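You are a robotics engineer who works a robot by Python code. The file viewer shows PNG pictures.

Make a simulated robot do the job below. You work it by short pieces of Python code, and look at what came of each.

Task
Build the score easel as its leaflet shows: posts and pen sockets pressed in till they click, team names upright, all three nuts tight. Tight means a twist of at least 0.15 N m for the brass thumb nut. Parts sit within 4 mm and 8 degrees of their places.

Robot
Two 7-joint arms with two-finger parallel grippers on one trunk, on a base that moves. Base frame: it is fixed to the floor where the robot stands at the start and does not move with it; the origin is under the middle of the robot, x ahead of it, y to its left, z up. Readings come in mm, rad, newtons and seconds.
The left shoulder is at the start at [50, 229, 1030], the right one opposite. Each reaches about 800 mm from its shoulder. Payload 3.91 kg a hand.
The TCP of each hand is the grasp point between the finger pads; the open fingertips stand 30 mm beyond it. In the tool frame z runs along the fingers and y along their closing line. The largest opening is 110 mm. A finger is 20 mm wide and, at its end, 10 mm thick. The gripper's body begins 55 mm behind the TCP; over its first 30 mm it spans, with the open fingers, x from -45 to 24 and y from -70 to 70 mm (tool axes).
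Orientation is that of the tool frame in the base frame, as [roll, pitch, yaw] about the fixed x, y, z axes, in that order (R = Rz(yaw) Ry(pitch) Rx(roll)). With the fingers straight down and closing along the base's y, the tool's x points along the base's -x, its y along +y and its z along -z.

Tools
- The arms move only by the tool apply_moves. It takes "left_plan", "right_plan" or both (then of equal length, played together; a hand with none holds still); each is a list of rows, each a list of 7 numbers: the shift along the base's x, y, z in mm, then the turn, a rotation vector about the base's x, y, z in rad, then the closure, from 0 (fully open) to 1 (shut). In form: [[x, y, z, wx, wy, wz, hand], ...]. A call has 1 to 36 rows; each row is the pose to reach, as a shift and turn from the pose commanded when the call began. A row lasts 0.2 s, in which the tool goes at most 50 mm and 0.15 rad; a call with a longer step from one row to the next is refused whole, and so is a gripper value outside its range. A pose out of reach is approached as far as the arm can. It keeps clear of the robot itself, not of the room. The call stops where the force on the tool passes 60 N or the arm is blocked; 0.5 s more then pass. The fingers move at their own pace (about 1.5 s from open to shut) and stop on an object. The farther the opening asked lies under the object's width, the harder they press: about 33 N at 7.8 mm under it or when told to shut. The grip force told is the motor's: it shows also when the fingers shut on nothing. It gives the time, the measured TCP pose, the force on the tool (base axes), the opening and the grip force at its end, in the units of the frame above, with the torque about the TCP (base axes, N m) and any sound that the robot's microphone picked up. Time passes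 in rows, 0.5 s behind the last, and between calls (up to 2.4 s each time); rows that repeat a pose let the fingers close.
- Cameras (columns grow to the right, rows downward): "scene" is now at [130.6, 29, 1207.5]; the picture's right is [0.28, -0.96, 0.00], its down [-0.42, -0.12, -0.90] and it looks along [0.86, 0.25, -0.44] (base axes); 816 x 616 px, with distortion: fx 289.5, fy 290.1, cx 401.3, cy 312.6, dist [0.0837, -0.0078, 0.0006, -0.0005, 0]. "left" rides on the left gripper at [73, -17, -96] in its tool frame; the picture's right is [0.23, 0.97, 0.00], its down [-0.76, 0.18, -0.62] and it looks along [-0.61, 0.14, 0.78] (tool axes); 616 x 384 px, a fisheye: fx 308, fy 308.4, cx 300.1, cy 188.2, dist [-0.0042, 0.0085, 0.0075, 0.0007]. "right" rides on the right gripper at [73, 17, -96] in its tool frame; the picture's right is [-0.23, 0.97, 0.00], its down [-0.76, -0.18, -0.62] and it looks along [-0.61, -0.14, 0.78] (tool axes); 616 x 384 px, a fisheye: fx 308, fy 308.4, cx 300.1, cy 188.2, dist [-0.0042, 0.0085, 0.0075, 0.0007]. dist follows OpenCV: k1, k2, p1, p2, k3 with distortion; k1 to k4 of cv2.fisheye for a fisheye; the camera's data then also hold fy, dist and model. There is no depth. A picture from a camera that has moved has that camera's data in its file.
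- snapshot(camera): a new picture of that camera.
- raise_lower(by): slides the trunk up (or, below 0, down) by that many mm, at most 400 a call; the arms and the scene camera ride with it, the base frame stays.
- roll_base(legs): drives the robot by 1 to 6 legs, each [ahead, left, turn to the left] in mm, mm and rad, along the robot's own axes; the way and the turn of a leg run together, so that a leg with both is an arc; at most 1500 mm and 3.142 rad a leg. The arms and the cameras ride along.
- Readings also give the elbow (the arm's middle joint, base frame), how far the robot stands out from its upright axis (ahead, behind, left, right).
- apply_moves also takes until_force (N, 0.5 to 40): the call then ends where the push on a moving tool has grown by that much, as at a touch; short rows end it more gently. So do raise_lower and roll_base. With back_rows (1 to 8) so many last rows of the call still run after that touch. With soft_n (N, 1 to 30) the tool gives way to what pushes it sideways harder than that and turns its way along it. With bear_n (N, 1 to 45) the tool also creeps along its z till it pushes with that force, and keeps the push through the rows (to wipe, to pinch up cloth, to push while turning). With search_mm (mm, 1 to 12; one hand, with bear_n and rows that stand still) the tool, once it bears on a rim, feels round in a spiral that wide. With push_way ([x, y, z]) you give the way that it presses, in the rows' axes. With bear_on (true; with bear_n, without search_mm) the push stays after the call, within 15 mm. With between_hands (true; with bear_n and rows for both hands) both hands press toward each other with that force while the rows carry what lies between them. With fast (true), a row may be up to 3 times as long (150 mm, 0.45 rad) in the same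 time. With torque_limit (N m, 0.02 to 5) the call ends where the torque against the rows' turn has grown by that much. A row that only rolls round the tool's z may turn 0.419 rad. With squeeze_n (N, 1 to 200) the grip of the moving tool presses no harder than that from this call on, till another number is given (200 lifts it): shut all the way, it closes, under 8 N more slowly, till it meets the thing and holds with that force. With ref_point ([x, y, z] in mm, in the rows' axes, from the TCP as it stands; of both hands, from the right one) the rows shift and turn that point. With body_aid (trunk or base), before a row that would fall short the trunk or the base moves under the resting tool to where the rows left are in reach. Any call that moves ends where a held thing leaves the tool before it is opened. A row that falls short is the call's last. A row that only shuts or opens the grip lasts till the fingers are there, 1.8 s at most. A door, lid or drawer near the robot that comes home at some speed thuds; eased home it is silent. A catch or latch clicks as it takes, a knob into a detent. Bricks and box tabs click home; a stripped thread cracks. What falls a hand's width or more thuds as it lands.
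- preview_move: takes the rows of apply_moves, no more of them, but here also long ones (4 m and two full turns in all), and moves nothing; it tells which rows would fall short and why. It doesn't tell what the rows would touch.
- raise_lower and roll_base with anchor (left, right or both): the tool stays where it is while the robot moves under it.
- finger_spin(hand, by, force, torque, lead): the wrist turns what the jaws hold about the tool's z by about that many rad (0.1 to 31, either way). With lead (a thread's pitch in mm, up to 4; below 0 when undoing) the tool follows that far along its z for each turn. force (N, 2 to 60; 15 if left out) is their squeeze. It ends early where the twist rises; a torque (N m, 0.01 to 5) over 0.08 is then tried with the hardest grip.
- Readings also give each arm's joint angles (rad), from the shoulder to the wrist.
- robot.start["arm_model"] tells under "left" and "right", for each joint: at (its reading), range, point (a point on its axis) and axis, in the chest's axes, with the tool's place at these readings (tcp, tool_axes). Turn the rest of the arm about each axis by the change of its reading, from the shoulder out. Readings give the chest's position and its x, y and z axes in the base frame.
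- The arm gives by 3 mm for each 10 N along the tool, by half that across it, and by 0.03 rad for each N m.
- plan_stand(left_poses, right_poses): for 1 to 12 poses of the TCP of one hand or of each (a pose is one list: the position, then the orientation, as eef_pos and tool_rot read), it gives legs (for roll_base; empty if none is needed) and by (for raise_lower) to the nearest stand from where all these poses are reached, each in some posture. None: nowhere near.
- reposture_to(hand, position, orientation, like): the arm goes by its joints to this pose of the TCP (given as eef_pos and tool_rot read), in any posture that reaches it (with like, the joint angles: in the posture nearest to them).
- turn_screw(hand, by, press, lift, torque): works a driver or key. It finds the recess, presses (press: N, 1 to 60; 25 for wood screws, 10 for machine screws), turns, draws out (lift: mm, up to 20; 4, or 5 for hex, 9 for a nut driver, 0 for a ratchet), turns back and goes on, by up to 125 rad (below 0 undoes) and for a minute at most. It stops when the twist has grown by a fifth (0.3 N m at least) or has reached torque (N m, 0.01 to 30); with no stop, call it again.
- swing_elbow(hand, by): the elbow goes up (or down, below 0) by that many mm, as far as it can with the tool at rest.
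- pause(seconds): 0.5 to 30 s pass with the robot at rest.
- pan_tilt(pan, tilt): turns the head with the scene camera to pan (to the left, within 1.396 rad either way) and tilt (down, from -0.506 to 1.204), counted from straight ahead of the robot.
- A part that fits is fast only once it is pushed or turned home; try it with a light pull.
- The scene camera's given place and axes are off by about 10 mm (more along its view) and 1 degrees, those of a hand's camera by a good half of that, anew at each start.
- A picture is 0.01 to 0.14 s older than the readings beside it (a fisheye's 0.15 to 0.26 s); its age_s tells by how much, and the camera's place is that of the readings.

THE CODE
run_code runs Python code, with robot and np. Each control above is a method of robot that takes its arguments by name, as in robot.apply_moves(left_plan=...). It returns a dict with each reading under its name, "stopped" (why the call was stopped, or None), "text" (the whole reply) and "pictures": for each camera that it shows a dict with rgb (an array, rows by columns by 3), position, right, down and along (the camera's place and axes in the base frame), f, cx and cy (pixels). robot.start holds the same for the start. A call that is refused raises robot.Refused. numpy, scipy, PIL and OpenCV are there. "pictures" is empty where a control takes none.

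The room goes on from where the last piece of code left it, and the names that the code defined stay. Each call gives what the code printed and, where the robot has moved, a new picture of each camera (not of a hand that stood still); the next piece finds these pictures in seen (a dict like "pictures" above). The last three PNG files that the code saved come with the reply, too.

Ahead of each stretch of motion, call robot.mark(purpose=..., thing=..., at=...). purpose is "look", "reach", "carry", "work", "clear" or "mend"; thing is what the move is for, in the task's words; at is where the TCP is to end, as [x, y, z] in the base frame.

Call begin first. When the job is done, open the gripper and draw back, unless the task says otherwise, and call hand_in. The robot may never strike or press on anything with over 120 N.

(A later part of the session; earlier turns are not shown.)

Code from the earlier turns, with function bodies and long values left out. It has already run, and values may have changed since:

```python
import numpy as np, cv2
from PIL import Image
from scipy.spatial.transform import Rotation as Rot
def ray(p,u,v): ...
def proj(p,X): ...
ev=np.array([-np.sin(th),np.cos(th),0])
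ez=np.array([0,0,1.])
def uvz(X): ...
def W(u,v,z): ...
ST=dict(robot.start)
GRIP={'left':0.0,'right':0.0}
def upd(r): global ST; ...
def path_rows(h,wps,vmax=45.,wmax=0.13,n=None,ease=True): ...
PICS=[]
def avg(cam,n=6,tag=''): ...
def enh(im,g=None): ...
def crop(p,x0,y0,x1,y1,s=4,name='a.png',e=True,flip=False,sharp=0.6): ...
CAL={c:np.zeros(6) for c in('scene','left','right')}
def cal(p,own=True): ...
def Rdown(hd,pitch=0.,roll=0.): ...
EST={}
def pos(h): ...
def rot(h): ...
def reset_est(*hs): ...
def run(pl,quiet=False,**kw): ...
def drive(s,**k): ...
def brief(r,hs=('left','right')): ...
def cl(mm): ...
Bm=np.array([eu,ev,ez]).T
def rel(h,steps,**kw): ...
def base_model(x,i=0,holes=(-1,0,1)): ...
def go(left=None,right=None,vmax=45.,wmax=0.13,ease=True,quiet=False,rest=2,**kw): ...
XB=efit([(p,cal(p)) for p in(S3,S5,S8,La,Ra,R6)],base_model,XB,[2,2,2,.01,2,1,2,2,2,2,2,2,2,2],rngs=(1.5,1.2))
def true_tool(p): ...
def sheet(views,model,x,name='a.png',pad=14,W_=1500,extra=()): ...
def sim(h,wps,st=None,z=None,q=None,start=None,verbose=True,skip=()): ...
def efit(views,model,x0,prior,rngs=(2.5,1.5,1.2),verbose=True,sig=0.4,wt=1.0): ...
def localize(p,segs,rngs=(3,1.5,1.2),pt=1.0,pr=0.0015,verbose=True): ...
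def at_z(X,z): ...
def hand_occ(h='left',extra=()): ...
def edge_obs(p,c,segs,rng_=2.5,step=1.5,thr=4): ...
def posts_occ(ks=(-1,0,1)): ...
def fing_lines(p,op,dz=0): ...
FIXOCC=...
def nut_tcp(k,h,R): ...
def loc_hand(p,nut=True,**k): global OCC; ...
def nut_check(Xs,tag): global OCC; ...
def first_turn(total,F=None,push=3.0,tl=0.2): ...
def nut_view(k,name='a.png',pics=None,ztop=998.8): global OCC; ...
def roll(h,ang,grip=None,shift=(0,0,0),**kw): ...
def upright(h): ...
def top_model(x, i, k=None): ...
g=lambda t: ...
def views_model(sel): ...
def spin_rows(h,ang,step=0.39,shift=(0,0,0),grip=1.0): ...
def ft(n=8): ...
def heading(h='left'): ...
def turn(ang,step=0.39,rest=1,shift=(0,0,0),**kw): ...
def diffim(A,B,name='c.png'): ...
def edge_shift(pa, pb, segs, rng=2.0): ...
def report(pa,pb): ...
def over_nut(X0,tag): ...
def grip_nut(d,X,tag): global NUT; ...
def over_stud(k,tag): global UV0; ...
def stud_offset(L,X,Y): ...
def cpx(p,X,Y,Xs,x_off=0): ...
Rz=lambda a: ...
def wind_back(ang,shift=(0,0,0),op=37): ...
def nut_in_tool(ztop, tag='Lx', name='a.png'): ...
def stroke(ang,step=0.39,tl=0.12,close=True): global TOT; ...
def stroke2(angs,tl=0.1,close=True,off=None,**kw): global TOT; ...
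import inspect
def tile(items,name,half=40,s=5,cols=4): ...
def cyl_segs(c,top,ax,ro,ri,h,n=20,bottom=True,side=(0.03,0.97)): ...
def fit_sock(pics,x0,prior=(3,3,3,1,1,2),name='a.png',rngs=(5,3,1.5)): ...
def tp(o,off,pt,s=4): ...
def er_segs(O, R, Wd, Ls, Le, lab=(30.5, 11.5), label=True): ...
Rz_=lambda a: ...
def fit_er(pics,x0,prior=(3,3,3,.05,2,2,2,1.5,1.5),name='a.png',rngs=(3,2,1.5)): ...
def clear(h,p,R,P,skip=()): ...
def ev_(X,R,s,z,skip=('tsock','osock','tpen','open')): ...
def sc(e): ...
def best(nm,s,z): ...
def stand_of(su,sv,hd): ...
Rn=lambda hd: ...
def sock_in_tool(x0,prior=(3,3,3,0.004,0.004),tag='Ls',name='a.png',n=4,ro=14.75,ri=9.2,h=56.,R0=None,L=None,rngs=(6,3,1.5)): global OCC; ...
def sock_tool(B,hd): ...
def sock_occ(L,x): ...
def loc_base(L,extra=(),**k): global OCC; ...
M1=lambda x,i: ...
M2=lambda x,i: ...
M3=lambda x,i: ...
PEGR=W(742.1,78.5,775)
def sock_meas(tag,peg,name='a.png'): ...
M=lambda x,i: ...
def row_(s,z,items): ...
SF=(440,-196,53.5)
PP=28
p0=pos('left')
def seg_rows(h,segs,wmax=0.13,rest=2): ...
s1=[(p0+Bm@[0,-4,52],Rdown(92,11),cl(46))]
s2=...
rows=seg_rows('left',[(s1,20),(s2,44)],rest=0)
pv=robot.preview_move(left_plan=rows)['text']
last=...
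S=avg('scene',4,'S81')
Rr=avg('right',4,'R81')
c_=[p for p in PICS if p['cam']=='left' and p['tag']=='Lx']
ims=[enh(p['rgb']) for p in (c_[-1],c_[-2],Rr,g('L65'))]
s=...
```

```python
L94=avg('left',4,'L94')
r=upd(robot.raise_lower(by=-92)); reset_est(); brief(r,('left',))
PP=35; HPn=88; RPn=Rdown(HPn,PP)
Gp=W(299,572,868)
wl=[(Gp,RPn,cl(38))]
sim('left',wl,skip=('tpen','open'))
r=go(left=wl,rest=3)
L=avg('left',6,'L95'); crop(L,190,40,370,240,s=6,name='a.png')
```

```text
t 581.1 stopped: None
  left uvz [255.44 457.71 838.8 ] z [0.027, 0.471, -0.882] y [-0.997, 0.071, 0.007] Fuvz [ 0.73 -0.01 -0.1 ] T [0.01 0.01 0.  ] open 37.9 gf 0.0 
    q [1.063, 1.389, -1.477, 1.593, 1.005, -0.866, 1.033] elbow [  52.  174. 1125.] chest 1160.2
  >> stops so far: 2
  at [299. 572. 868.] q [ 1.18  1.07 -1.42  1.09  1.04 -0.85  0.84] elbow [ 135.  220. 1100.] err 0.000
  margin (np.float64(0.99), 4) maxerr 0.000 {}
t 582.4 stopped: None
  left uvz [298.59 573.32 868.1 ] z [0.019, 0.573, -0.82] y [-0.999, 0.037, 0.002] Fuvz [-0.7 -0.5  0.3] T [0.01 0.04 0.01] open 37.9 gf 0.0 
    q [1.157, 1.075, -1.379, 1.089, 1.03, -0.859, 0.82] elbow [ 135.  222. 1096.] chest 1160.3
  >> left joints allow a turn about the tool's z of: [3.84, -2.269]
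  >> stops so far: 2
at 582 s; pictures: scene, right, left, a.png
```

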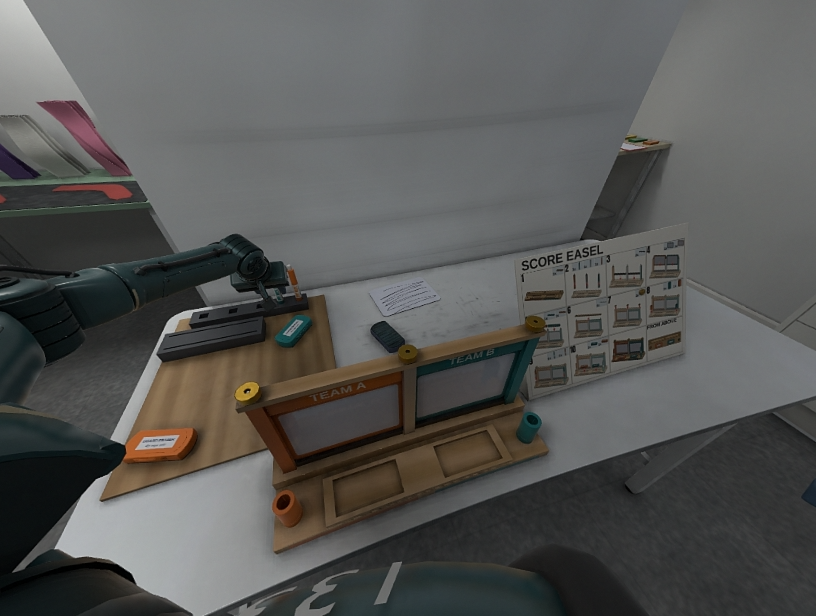

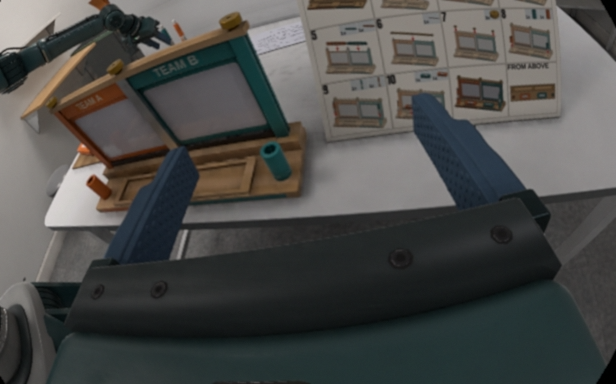

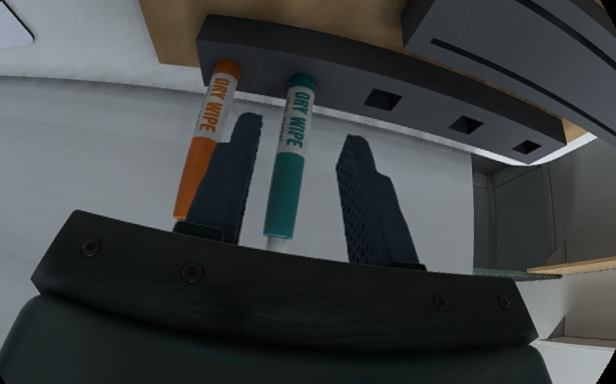

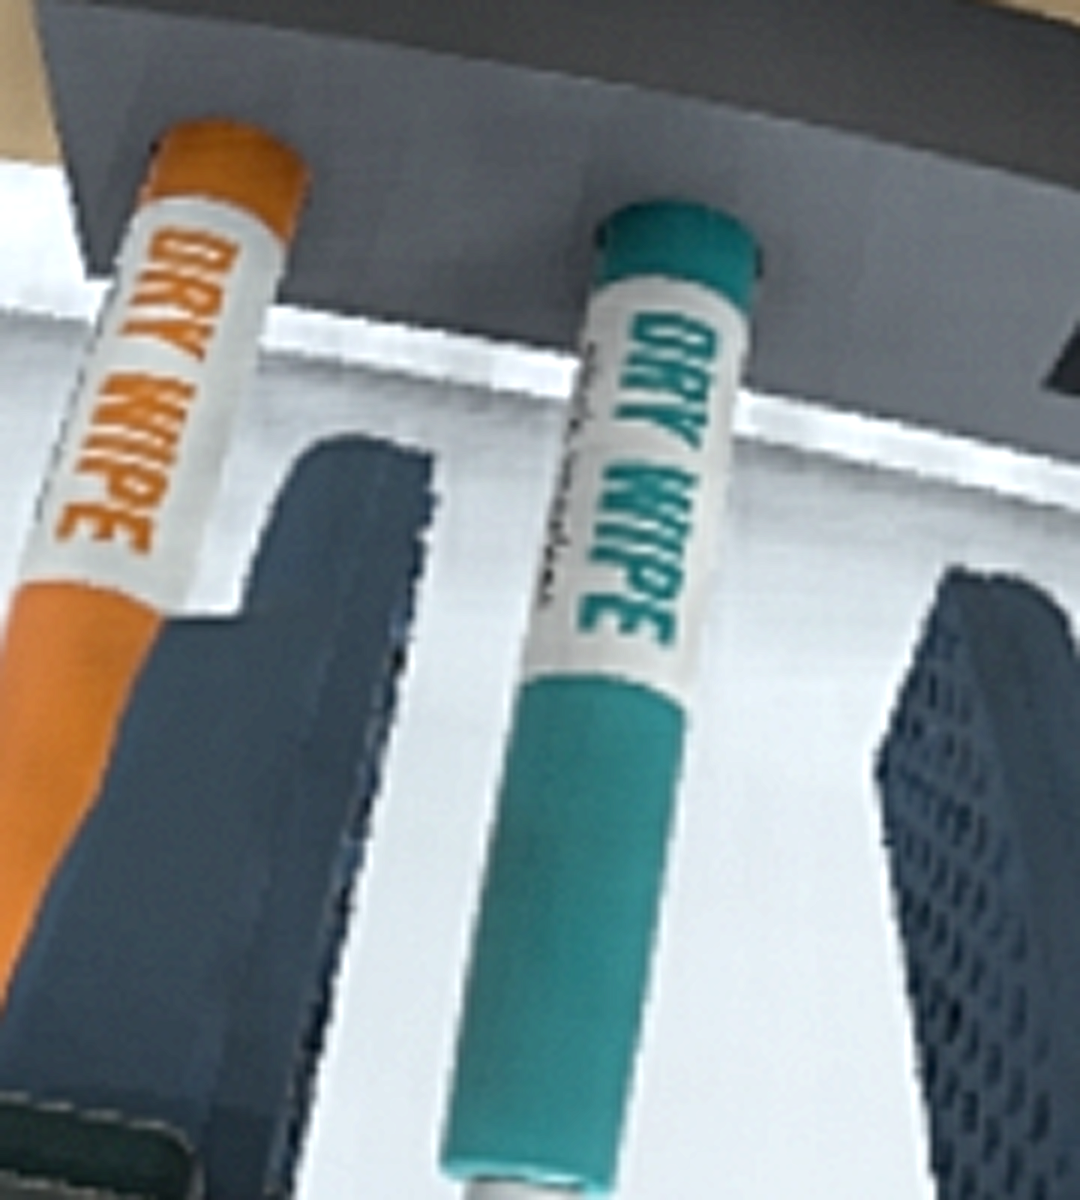

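```python
def pen_segs(c,O,ax,r,rings,span=(2,88),nseg=8):
    """O: point on the axis at the label's lower edge; rings, span: heights above it"""
    ax=ax/np.linalg.norm(ax); d=c['position']-O; e1=d-ax*(d@ax); D=np.linalg.norm(e1); e1/=D; e2=np.cross(ax,e1); al=np.arccos(r/D); S=[]
    for s in(1,-1):
        p=O+r*(np.cos(al)*e1+s*np.sin(al)*e2); z=np.linspace(span[0],span[1],nseg+1); S+=[[p+ax*a,p+ax*b] for a,b in zip(z[:-1],z[1:])]
    for h in rings:
        A=np.linspace(-al*0.75,al*0.75,5); C=[O+ax*h+r*(np.cos(a)*e1+np.sin(a)*e2) for a in A]; S+=[[a,b] for a,b in zip(C[:-1],C[1:])]
    return S
axuv=lambda a,b:Bm@Rot.from_rotvec([a,b,0]).apply([0,0,1.])
c=cal(L)
for nm,pts in (('t',[(670,280),(605,676),(530,1178)]),('o',[(215,196),(85,585)])):
    for q_ in pts:
        dr=ray(c,190+(q_[0]+.5)/6-.5,40+(q_[1]+.5)/6-.5); k=(616-uvz(c['position'])[1])/(dr@ev); print(nm,uvz(c['position']+k*dr))
def pic_occ(p,op):
    t,R=true_tool(p)
    return [(t+R@[0,s*(op/2+7),-12],R,np.array([12.5,9,44.])) for s in(1,-1)]+[(t+R@[-8,0,-78],R,np.array([36,62,26.]))]
V=[(L,cal(L)),(L94,cal(L94))]
OCC=pic_occ(L,38)+pic_occ(L94,38)
def MP(x,i):
    S=pen_segs(V[i][1],W(*x[:3]),axuv(x[3],x[4]),x[10],(0,x[11],x[12]),span=(2,86))
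    if i==0: S+=pen_segs(V[i][1],W(*x[5:8]),axuv(x[8],x[9]),x[10],(0,x[11],x[12]),span=(2,86))
    return S
```

```text
t [302.04 616.   794.64]
t [302.09 616.   838.75]
t [301.87 616.   884.16]
o [348.84 616.   793.87]
o [350.09 616.   838.63]
at 582 s; pictures: none, as the robot has not moved
```

```python
xP=efit(V,MP,[350,624,794,0,0,301,624,794,0,0,8.3,45,90],[2,2,1.5,.02,.02,2,2,1.5,.02,.02,.7,1.5,2],rngs=(5,3,1.5)); OCC=[]
sheet(V,MP,xP,'a.png')
for k in (0,5): print([uvz(W(*xP[k:k+3])+axuv(xP[k+3],xP[k+4])*h) for h in (-30,0,60,90)])
```

```text
efit n [309, 36] med|e| 0.17 x [350.1371, 623.8418, 794.398, 0.0005, 0.0025, 300.9658, 625.4617, 793.1523, -0.0284, 0.0066, 8.3454, 44.1321, 90.0] sd [0.288, 1.08, 0.787, 0.015, 0.005, 0.112, 1.144, 0.792, 0.013, 0.002, 0.073, 0.383, 2.0]
[array([350.06, 623.86, 764.4 ]), array([350.14, 623.84, 794.4 ]), array([350.29, 623.81, 854.4 ]), array([350.36, 623.8 , 884.4 ])]
[array([300.77, 624.61, 763.17]), array([300.97, 625.46, 793.15]), array([301.36, 627.16, 853.13]), array([301.56, 628.01, 883.11])]
at 582 s; pictures: a.png
```

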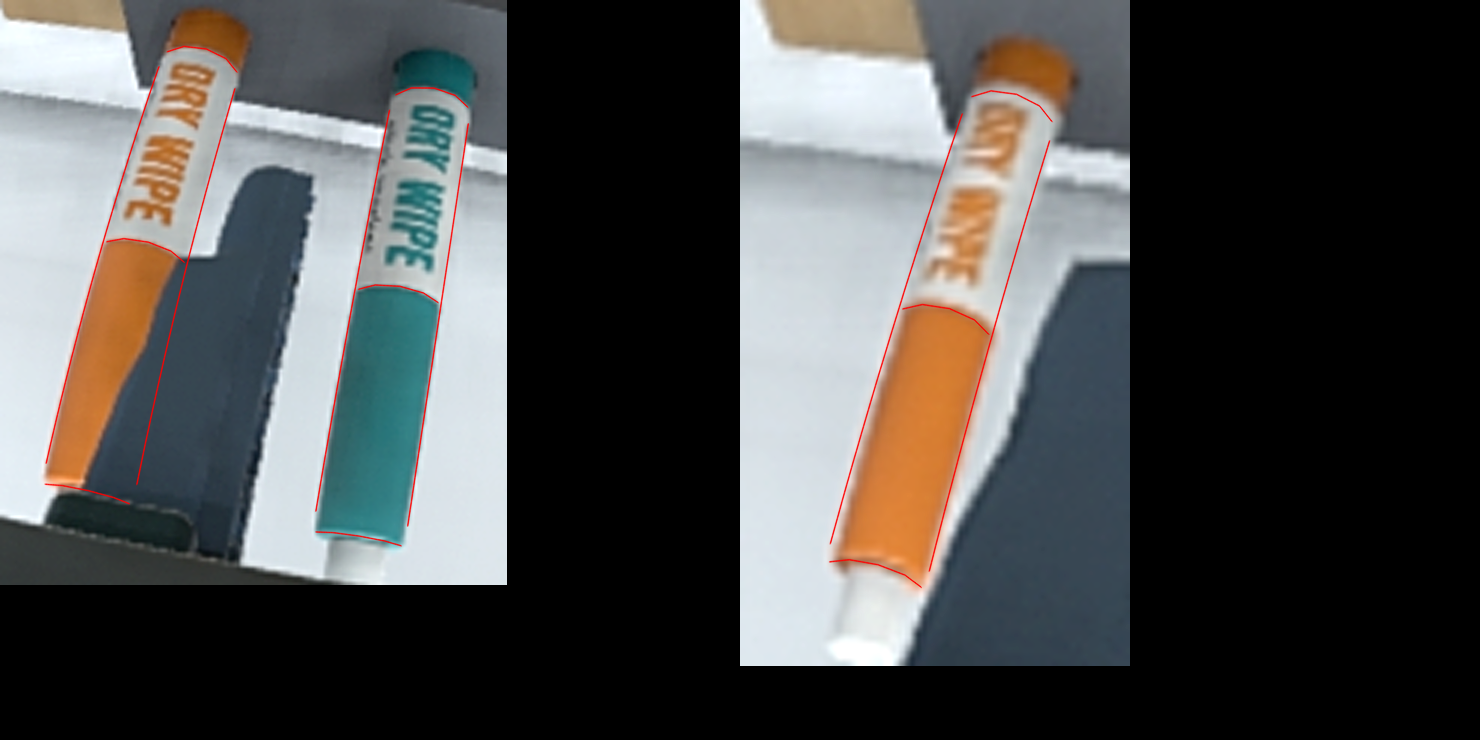

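```python
Gp=W(301.1,621,862)
robot.mark(purpose='reach',thing='teal pen',at=[float(v) for v in Gp])
r=go(left=[(W(300.5,590,864),None,cl(34)),(Gp,None,cl(34))],vmax=22,rest=3)
L95=L; L=avg('left',6,'L96')
V=[(L,cal(L)),(L95,cal(L95))]
def occ_body(p):
    t,R=true_tool(p); return [(t+R@[-8,0,-78],R,np.array([35,62,25.]))]
def pen_model(V,rings=None): return lambda x,i:pen_segs(V[i][1],W(*x[:3]),axuv(x[3],x[4]),x[5],(0,x[6])+((x[7],) if i==1 else ()),span=(2,70 if i==0 else 86))
OCC=[]
xq=efit(V,pen_model(V),[301,624.5,794,0,0.005,8.2,44.3,90],[1.5,2,1.5,.015,.015,.5,1,2],rngs=(5,3,1.5)); sheet(V,pen_model(V),xq,'a.png',pad=30)
t,R=true_tool(L); ax=axuv(xq[3],xq[4])
for h in (-30,0,45,63,80): X=W(*xq[:3])+ax*h; print(h,uvz(X),R.T@(X-t))
```

```text
t 583.7 stopped: None
  left uvz [300.19 619.5  861.8 ] z [0.019, 0.573, -0.82] y [-0.999, 0.037, 0.002] Fuvz [ 0.32 -0.02 -0.3 ] T [ 0.01 -0.02  0.  ] open 33.9 gf 0.1 
    q [1.192, 0.873, -1.332, 0.674, 1.155, -0.798, 0.536] elbow [ 198.  236. 1086.] chest 1160.3
  >> left joints allow a turn about the tool's z of: [3.491, -2.443]
  >> stops so far: 2
efit n [221, 206] med|e| 0.54 x [300.6773, 617.3414, 799.0175, 0.0397, 0.0145, 7.7518, 43.0826, 87.5115] sd [0.095, 0.667, 0.572, 0.009, 0.002, 0.062, 0.387, 0.553]
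-30 [300.24 618.53 769.04] [53.41 -0.3  74.64]
0 [300.68 617.34 799.02] [37.21 -0.68 49.4 ]
45 [301.33 615.55 843.98] [12.9  -1.25 11.53]
63 [301.59 614.84 861.96] [ 3.18 -1.48 -3.62]
80 [301.83 614.16 878.95] [ -6.    -1.7  -17.93]
at 584 s; pictures: scene, left, a.png
```

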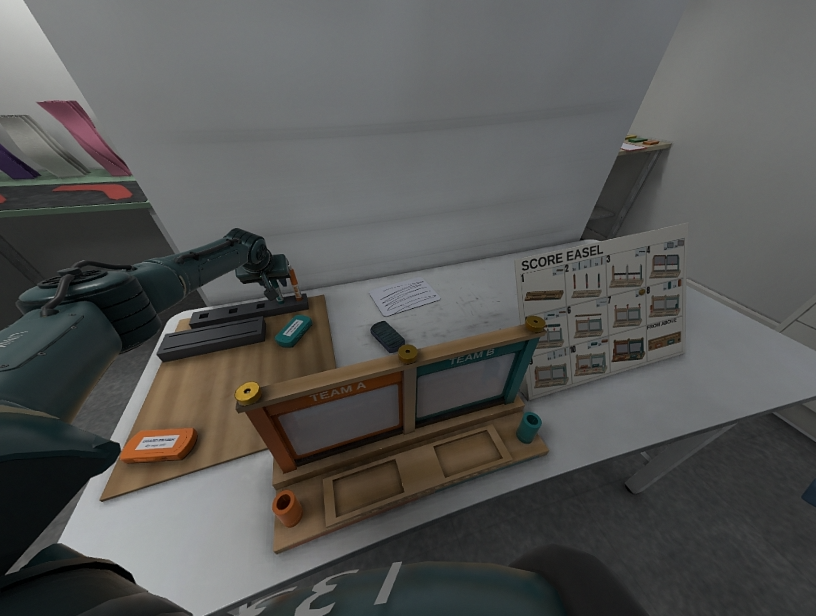

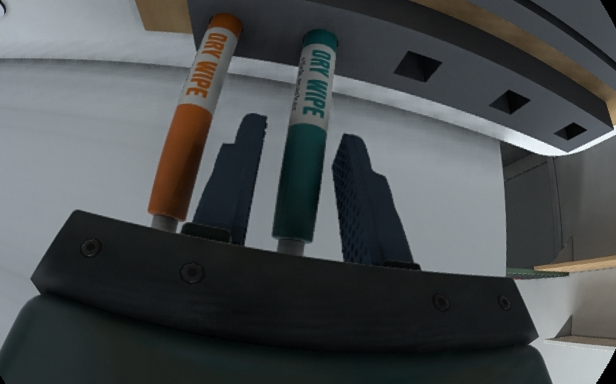

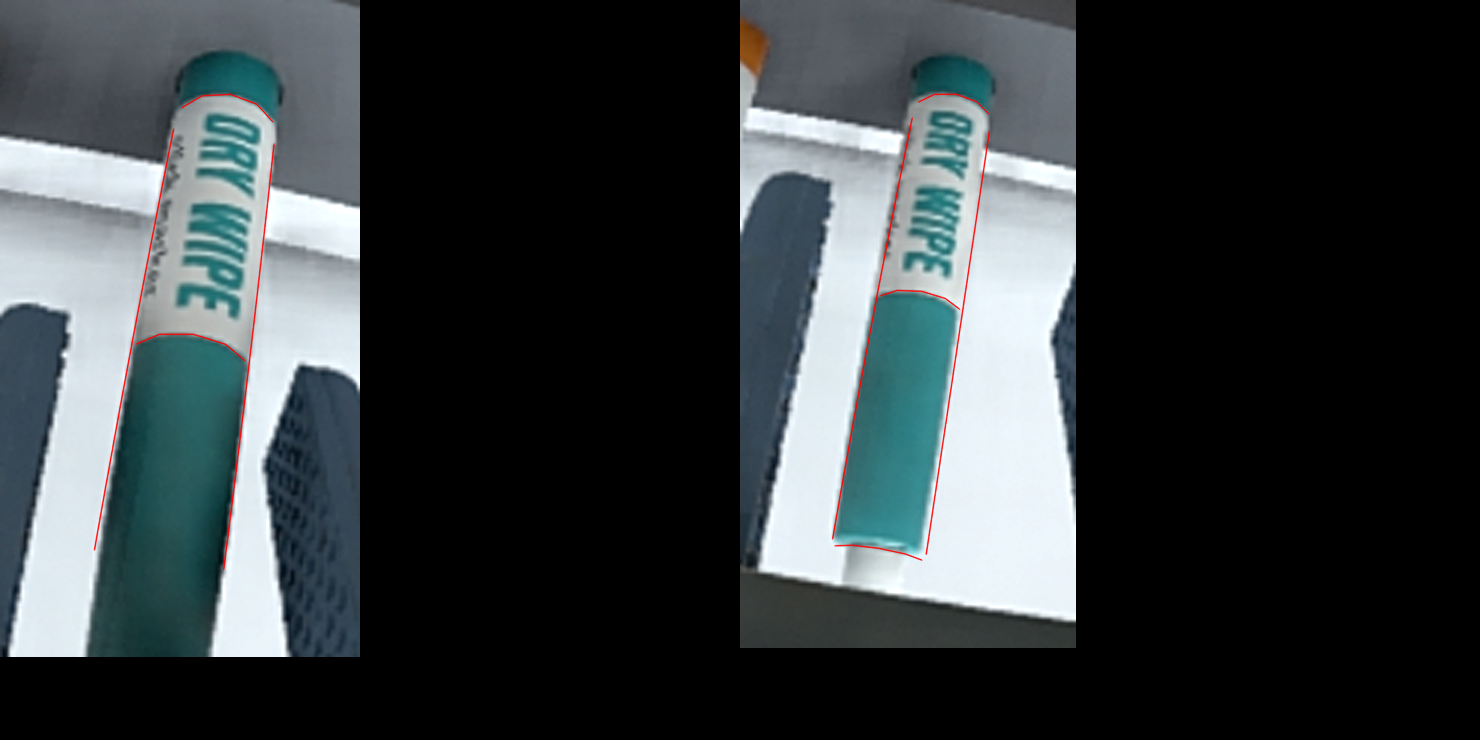

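```python
def pen_rack(p,u0,v0=624.5,name='a.png',top=True,zr=781.):
    c=cal(p)
    M=lambda x,i:pen_segs(c,W(x[0],x[1],zr),axuv(0,x[2]),x[3],(0,x[4],x[5])+((x[6],) if top else ()),span=(58,98),nseg=5)+pen_segs(c,W(x[0],x[1],zr),axuv(0,x[2]),x[3],(),span=(2,11),nseg=1)
    x=efit([(p,c)],M,[u0,v0,0,8.1,13,57.5,103],[2,4,0.015,0.6,2,2,3],rngs=(5,3,1.5)); sheet([(p,c)],M,x,name,pad=25); return x
OCC=[]
x1=pen_rack(L,301); x2=pen_rack(L95,301,name='b.png'); x3=pen_rack(L,350,name='c.png')
t,R=true_tool(L)
for h in (-20,0,60,76,100): X=W(x1[0],x1[1],781)+axuv(0,x1[2])*h; print(h,uvz(X),R.T@(X-t))
print(uvz(t))
```

```text
efit n [229] med|e| 0.22 x [299.9569, 624.9175, 0.0033, 8.2368, 10.8457, 55.7084, 101.5634] sd [0.093, 0.155, 0.001, 0.034, 0.187, 0.112, 0.083]
efit n [161] med|e| 0.16 x [300.824, 627.6581, 0.007, 8.2811, 10.6768, 56.0224, 103.456] sd [0.147, 0.26, 0.002, 0.05, 0.243, 0.153, 0.116]
efit n [224] med|e| 0.17 x [349.3156, 625.0082, 0.0036, 8.1831, 10.8541, 55.6875, 101.7718] sd [0.106, 0.159, 0.001, 0.033, 0.187, 0.112, 0.079]
-20 [299.89 624.92 761.  ] [52.79  0.25 84.88]
0 [299.96 624.92 781.  ] [41.34  0.25 68.49]
60 [300.15 624.92 841.  ] [ 6.97  0.24 19.31]
76 [300.21 624.92 857.  ] [-2.19  0.24  6.19]
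100 [300.28 624.92 881.  ] [-15.94   0.24 -13.48]
[300.27 619.57 860.82]
at 584 s; pictures: a.png, b.png, c.png
```

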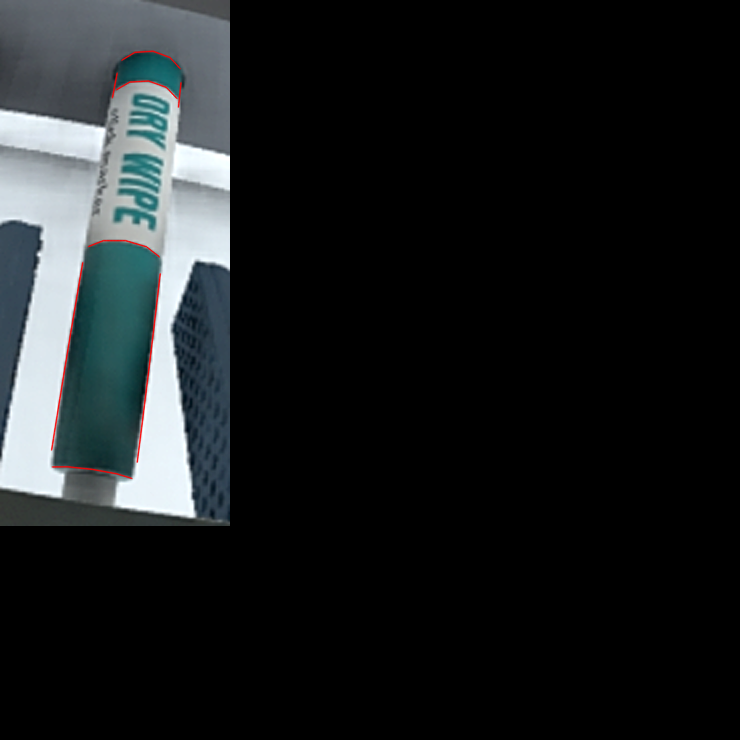

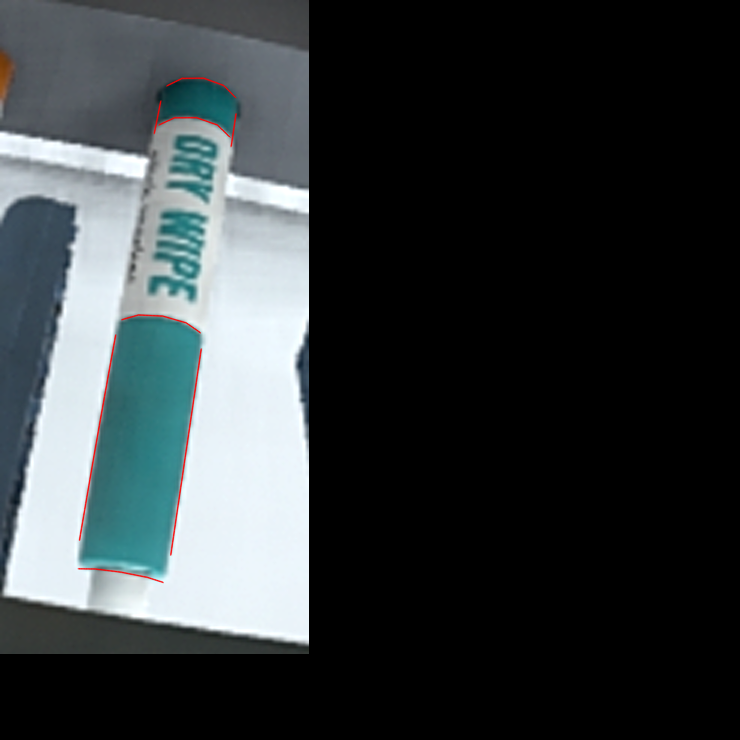

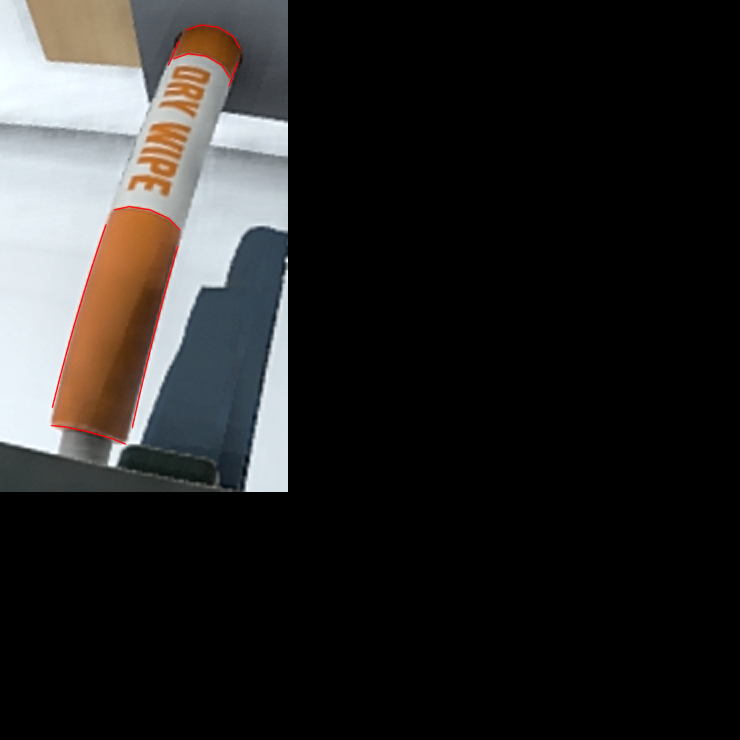

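```python
r=rel('left',[((0,0,0),None,1.0)])
L=avg('left',6,'L97'); x1=pen_rack(L,300,name='a.png'); t,R=true_tool(L)
PEN={'o':R.T@(W(x1[0],x1[1],781)-t),'ax':R.T@axuv(0,x1[2])}; print(PEN)
p0=pos('left'); R0=rot('left')
def rz(hd): return Rot.from_euler('z',np.radians(hd-HPn)).as_matrix()@R0
def pen_tool(X,hd): R=rz(hd); return X-R@PEN['o'],R   # X: where the rack-level mark of the pen is to be
GP,RP=pen_tool(W(742.1,78.5,823.5+22+14),72)
s1=[(p0+[0,0,42],None)]
s2=[(W(345,520,985),rz(80)),(W(500,300,1118),rz(52)),(W(640,120,1122),rz(38)),(W(715,52,1060),rz(50)),(GP+Bm@[-3,-10,50],rz(68)),(GP,RP)]
sim('left',s1+s2,skip=('tpen','open','tsock'))
rows=seg_rows('left',[(s1,18),(s2,45)],rest=3); print(len(rows)); pv=robot.preview_move(left_plan=rows)['text']; print(pv)
```

```text
t 584.5 stopped: None
  left uvz [300.   619.45 861.7 ] z [0.019, 0.573, -0.82] y [-0.999, 0.037, 0.002] Fuvz [ 0.52 -0.38  0.6 ] T [ 0.   -0.01  0.07] open 15.1 gf 33.1 
    q [1.192, 0.873, -1.332, 0.674, 1.155, -0.798, 0.538] elbow [ 199.  234. 1087.] chest 1160.3
  >> left joints allow a turn about the tool's z of: [3.491, -2.443]
  >> stops so far: 2
efit n [177] med|e| 0.47 x [300.2338, 624.2768, -0.0092, 7.6481, 10.8888, 55.9192, 101.4673] sd [0.148, 0.177, 0.002, 0.059, 0.212, 0.133, 0.078]
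{'o': array([41.75, -0.32, 68.09]), 'ax': array([-0.57,  0.01, -0.82])}
  at [300. 620. 904.] q [ 1.26  0.92 -1.33  0.76  1.14 -0.89  0.56] elbow [ 181.  237. 1103.] err 0.000
  at [345. 520. 985.] q [ 1.34  1.2  -1.33  1.48  1.06 -1.15  0.81] elbow [ 104.  211. 1136.] err 0.000
  at [ 500.  300. 1118.] q [ 1.6   1.04 -1.21  2.07  1.26 -1.57  0.95] elbow [ 151.  233. 1172.] err 0.000
  at [ 640.  120. 1122.] q [ 1.69  0.44 -1.27  2.09  1.23 -1.69  1.31] elbow [ 331.  239. 1199.] err 0.000
  at [ 715.   52. 1060.] q [ 1.64  0.05 -1.45  1.87  1.06 -1.76  1.67] elbow [ 441.  187. 1183.] err 0.000
  at [737.  64. 989.] q [ 1.53 -0.07 -1.58  1.65  0.96 -1.8   1.91] elbow [ 471.  162. 1147.] err 0.000
  at [740.  74. 939.] q [ 1.45 -0.09 -1.66  1.58  0.89 -1.75  1.97] elbow [ 473.  158. 1121.] err 0.000
  margin (np.float64(0.21), 6) maxerr 0.000 {'body': (44, 'bar', [740.0, 74.0, 939.0])}
29
every row is in reach
at 585 s; pictures: scene, left, a.png
```

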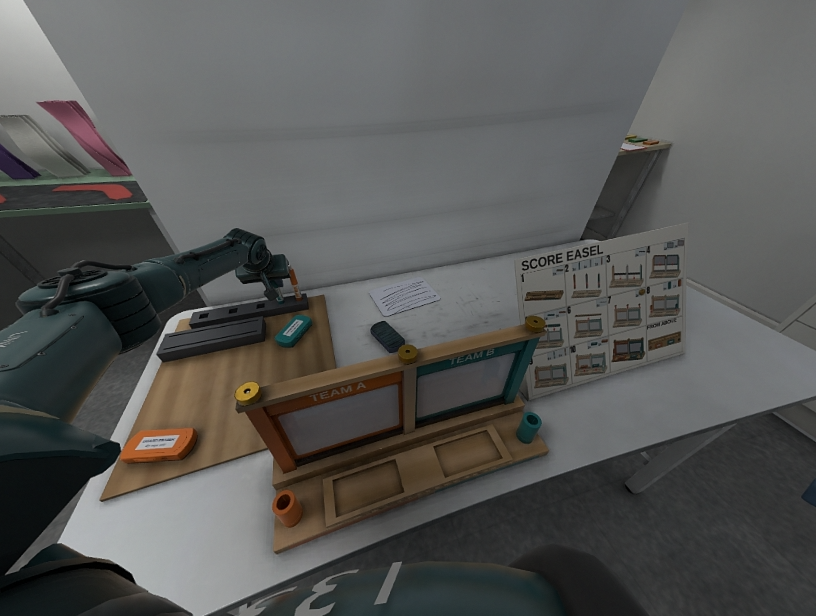

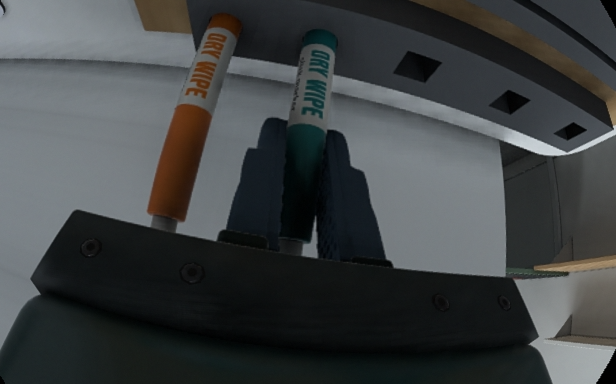

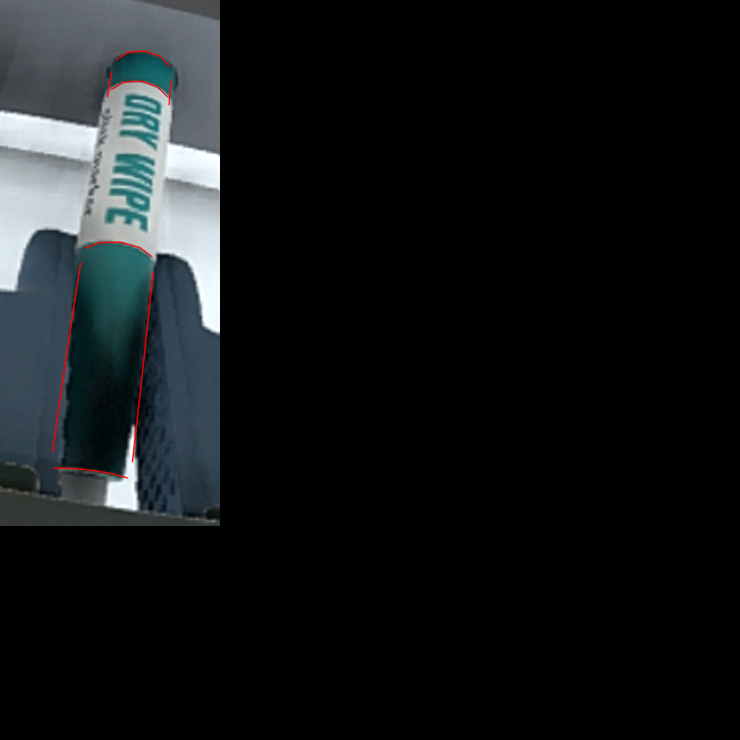

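```python
PEN={'o':np.array([41.4,0.05,68.4]),'ax':R.T@ez}
robot.mark(purpose='carry',thing='teal pen',at=[float(v) for v in GP])
r=run({'left_plan':rows})
L=avg('left',6,'L98'); Rr=avg('right',6,'R98'); S=avg('scene',6,'S98')
tile([(p,W(742,78,835)) for p in (L,Rr,S)],'a.png',half=45,s=6,cols=3)
```

```text
t 590.4 stopped: None
  left uvz [740.59  73.59 936.3 ] z [0.181, 0.54, -0.822] y [-0.95, 0.313, -0.004] Fuvz [-0.39  0.31  0.2 ] T [0.   0.   0.02] open 15.0 gf 33.1 
    q [1.452, -0.079, -1.669, 1.588, 0.895, -1.735, 1.976] elbow [ 472.  156. 1124.] chest 1159.6
  >> left joints allow a turn about the tool's z of: [5.061, -1.396]
  >> stops so far: 2
at 590 s; pictures: scene, left, a.png
```

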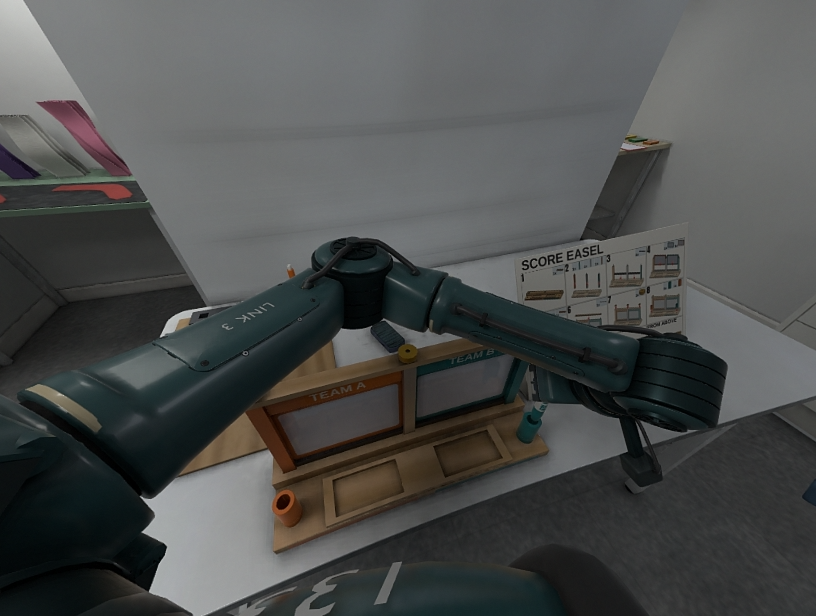

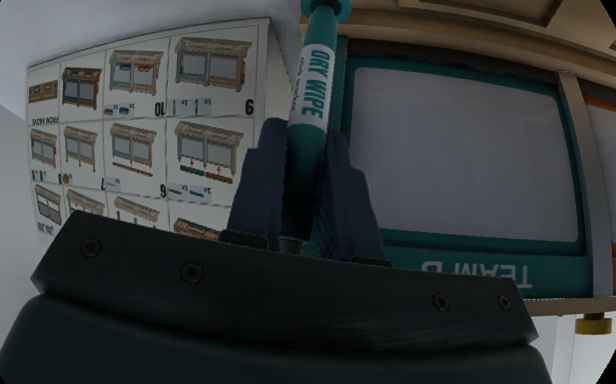

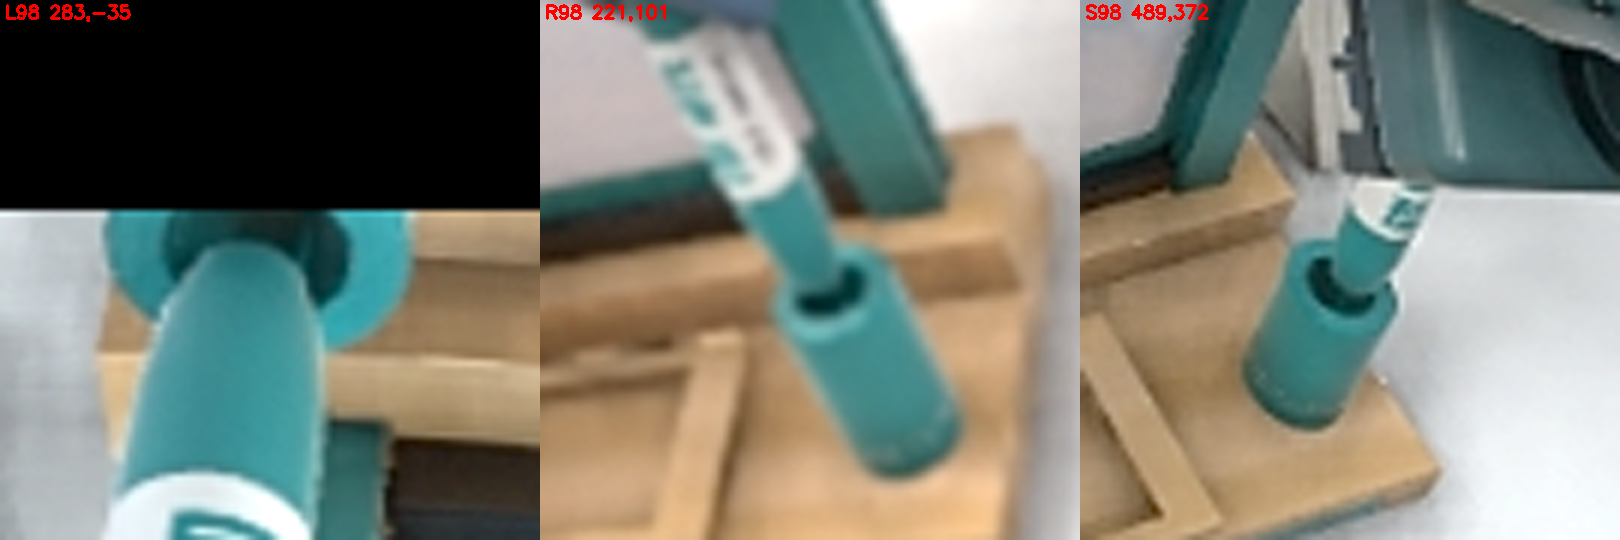

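```python
def pen_vs_socket(pics,peg,name='a.png',loc=True):
    global OCC
    top=at_z(peg,823.6); V=[]; OCC=[]
    t,R=true_tool(pics[0]); O=t+R@PEN['o']+10.8*(R@PEN['ax']); a=Bm.T@R@PEN['ax']
    for p in pics:
        p.pop('dd',None); c=cal(p)
        OCC=[(O+[0,0,25],Bm,np.array([9.5,9.5,62.]))]+(hand_occ() if p['cam']!='left' else [])
        S=cyl_segs(c,top,ez,14.7,9.2,56,n=20)
        if p['cam']=='left': S+=base_model(XB,holes=())[-10:]; OCC+=hand_occ()[:3]+FIXOCC+posts_occ()
        V.append((p,localize(p,S,rngs=(4,2,1.5),pt=2.0)))
    OCC=[]; t,R=true_tool(pics[0]); O=t+R@PEN['o']+10.8*(R@PEN['ax']); print('by the hand: ring',uvz(O),'axis',a)
    def M(x,i): return pen_segs(V[i][1],W(*x[:3]),axuv(x[3],x[4]),8.1,(0,)+((44.9,) if i==0 else ()),span=(-14,{'left':36,'right':30,'scene':8}[V[i][0]['cam']]),nseg=5)
    x=efit(V,M,np.r_[uvz(O),-a[1],a[0]],[2,2,2,0.008,0.008],rngs=(3,2,1.5))
    sheet(V,lambda x,i:M(x,i)+cyl_segs(V[i][1],top,ez,14.7,9.2,56,n=20),x,name)
    F=W(*x[:3])-axuv(x[3],x[4])*30; print('socket top - pen foot',Bm.T@(top-F)); return x
xv=pen_vs_socket([L,Rr,S],PEGR)
```

```text
loc L98 186 med 0.50 [-1.22  1.83  0.87] [ 0.02 -0.1   0.15]
loc R98 96 med 0.24 [ 0.    3.14 -0.16] [-0.04  0.   -0.01]
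loc S98 81 med 0.15 [ 0.38  1.22 -0.51] [-0.02  0.01  0.01]
by the hand: ring [745.75  81.88 869.35] axis [-0.  0.  1.]
efit n [146, 32, 21] med|e| 0.28 x [745.5206, 80.9504, 870.3677, 0.0038, 0.0029] sd [0.064, 0.254, 0.261, 0.005, 0.002]
socket top - pen foot [ -3.33  -2.56 -16.77]
at 590 s; pictures: a.png
```

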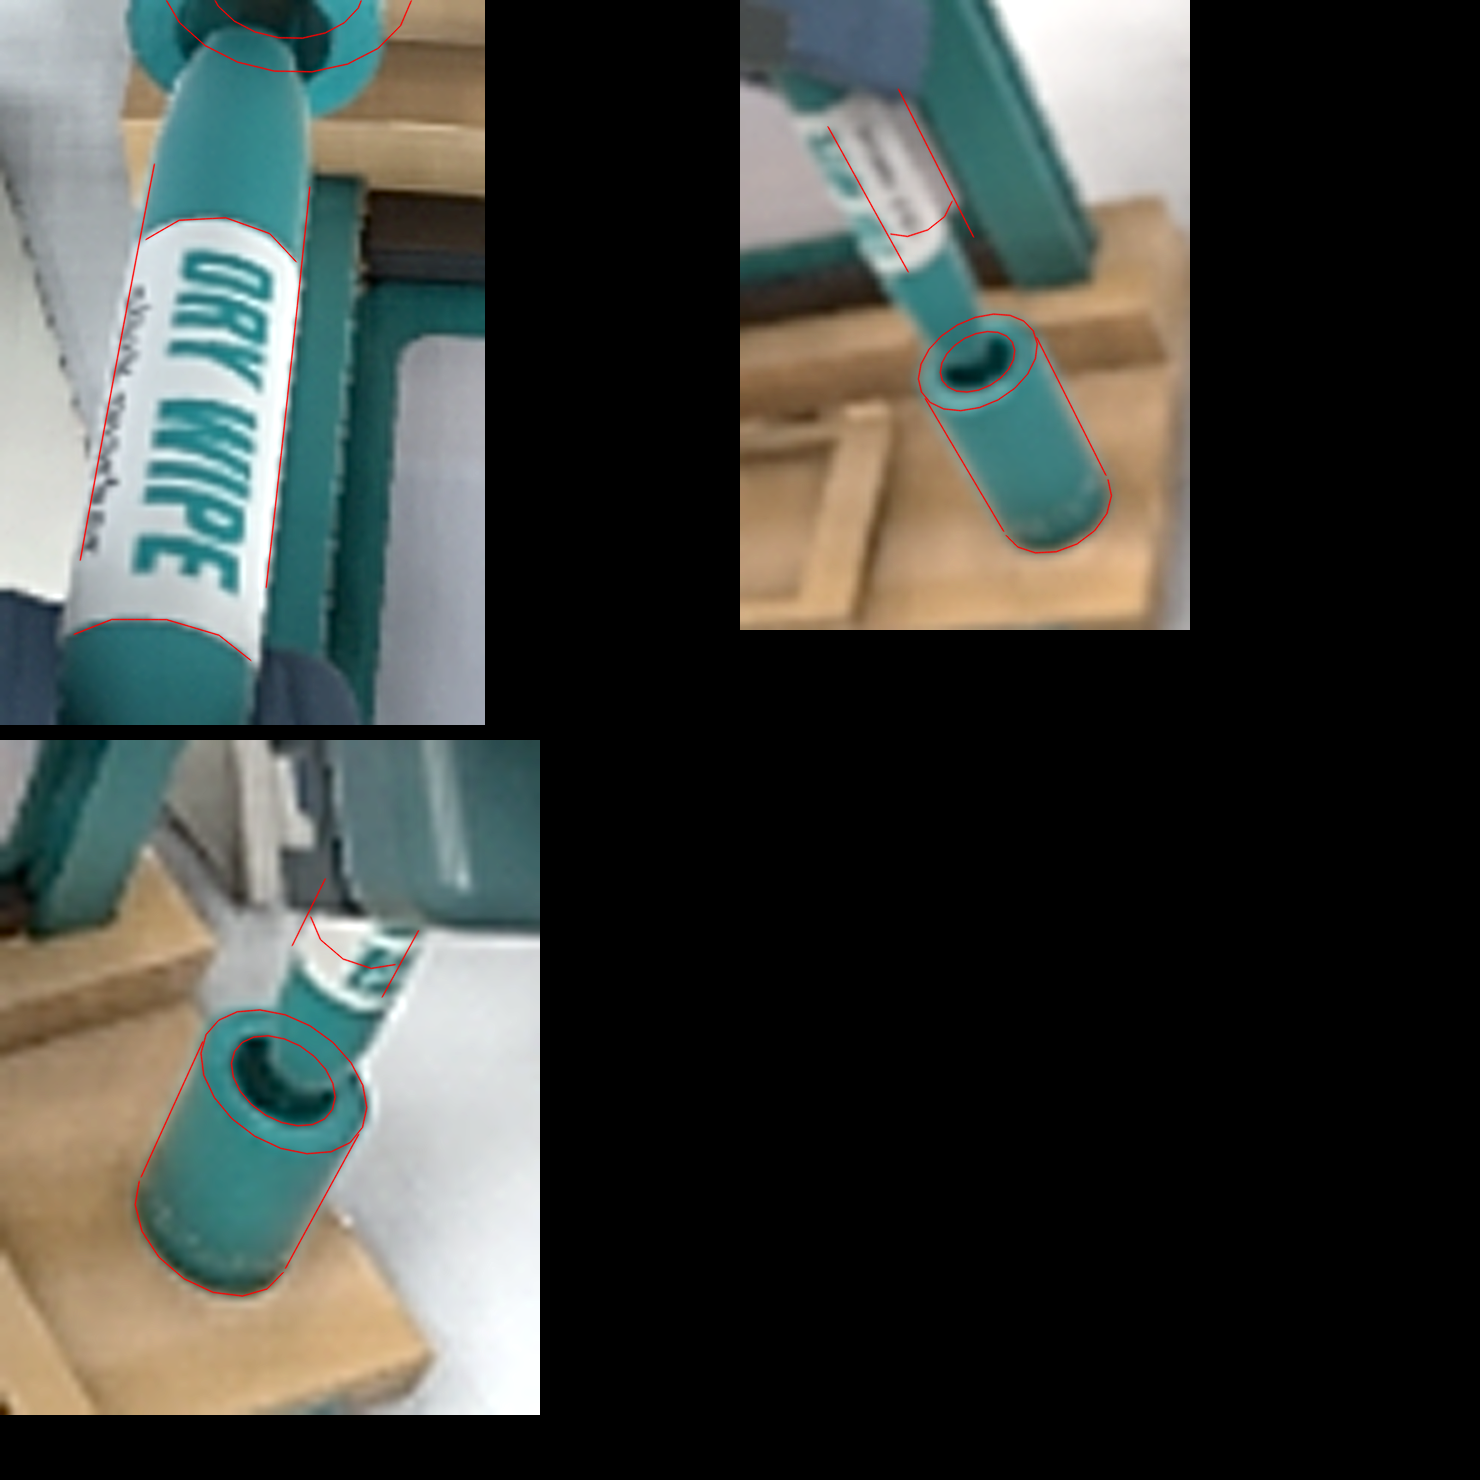

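```python
def loc_multi(p,S,starts,rngs=(2.5,1.5,1.2)):
    best_=None; base=CAL[p['cam']].copy()
    for s0 in starts:
        CAL[p['cam']]=base+np.r_[s0,0,0,0]
        try:
            localize(p,S,rngs=rngs,pt=2.0,verbose=False); c=cal(p); e=edge_obs(p,c,S,1.2)
            A=np.array(S); k=np.array([o[0] for o in e]); t_=np.array([o[1] for o in e])[:,None]
            rs=((proj(c,A[k,0]*(1-t_)+A[k,1]*t_)-np.array([o[2] for o in e]))*np.array([o[3] for o in e])).sum(1); sc_=np.sum(np.abs(rs)<0.45); dd=p['dd']+np.r_[s0,0,0,0]
            if best_ is None or sc_>best_[0]: best_=(sc_,dd)
        except Exception as ex: pass
        finally: CAL[p['cam']]=base
    p['dd']=best_[1]; print('loc',p['tag'],best_[0],best_[1][:3],np.degrees(best_[1][3:])); return cal(p)
def pen_vs_socket(pics,peg,name='a.png'):
    global OCC
    top=at_z(peg,823.6); V=[]; OCC=[]
    for p in pics: p.pop('dd',None)
    t,R=true_tool(pics[0]); O=t+R@PEN['o']+10.8*(R@PEN['ax']); a=Bm.T@R@PEN['ax']
    for p in pics:
        c=cal(p)
        OCC=[(O+[0,0,25],Bm,np.array([9.5,9.5,60.]))]+(hand_occ() if p['cam']!='left' else [])
        S=cyl_segs(c,top,ez,14.7,9.2,56,n=20)
        if p['cam']=='left':
            S+=base_model(XB,holes=())[-10:]; OCC+=hand_occ()[:3]+FIXOCC+posts_occ()
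            V.append((p,loc_multi(p,S,[Bm@np.array([a_,b_,c_],float) for a_ in(-2,1) for b_ in(-4,-1,2) for c_ in (-2,1)])))
        else: V.append((p,localize(p,S,rngs=(4,2,1.5),pt=2.0)))
    OCC=[]; t,R=true_tool(pics[0]); O=t+R@PEN['o']+10.8*(R@PEN['ax']); print('by the hand: ring',uvz(O),'axis',a,'tcp',uvz(t))
    def M(x,i): return pen_segs(V[i][1],W(*x[:3]),axuv(x[3],x[4]),8.1,(0,)+((44.9,) if i==0 else ()),span=(-14,{'left':36,'right':30,'scene':8}[V[i][0]['cam']]),nseg=5)
    x=efit(V,M,np.r_[uvz(O),-a[1],a[0]],[2,2,2,0.008,0.008],rngs=(3,2,1.5))
    sheet(V,lambda x,i:M(x,i)+cyl_segs(V[i][1],top,ez,14.7,9.2,56,n=20),x,name)
    F=W(*x[:3])-axuv(x[3],x[4])*35; print('socket top - pen foot',Bm.T@(top-F)); return x
xv=pen_vs_socket([L,Rr,S],PEGR)
```

```text
loc L98 268 [ 2.03 -3.54 -3.56] [-0.    0.05 -0.02]
loc R98 98 med 0.26 [ 0.    3.14 -0.19] [-0.04  0.   -0.01]
loc S98 84 med 0.15 [ 0.39  1.23 -0.51] [-0.02  0.01  0.01]
by the hand: ring [742.12  76.47 865.15] axis [-0.  0.  1.] tcp [740.59  71.69 934.14]
efit n [146, 38, 28] med|e| 0.31 x [741.964, 76.2966, 865.4697, -0.0032, 0.0032] sd [0.065, 0.223, 0.241, 0.005, 0.002]
socket top - pen foot [ 0.25  2.32 -6.87]
at 590 s; pictures: a.png
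```

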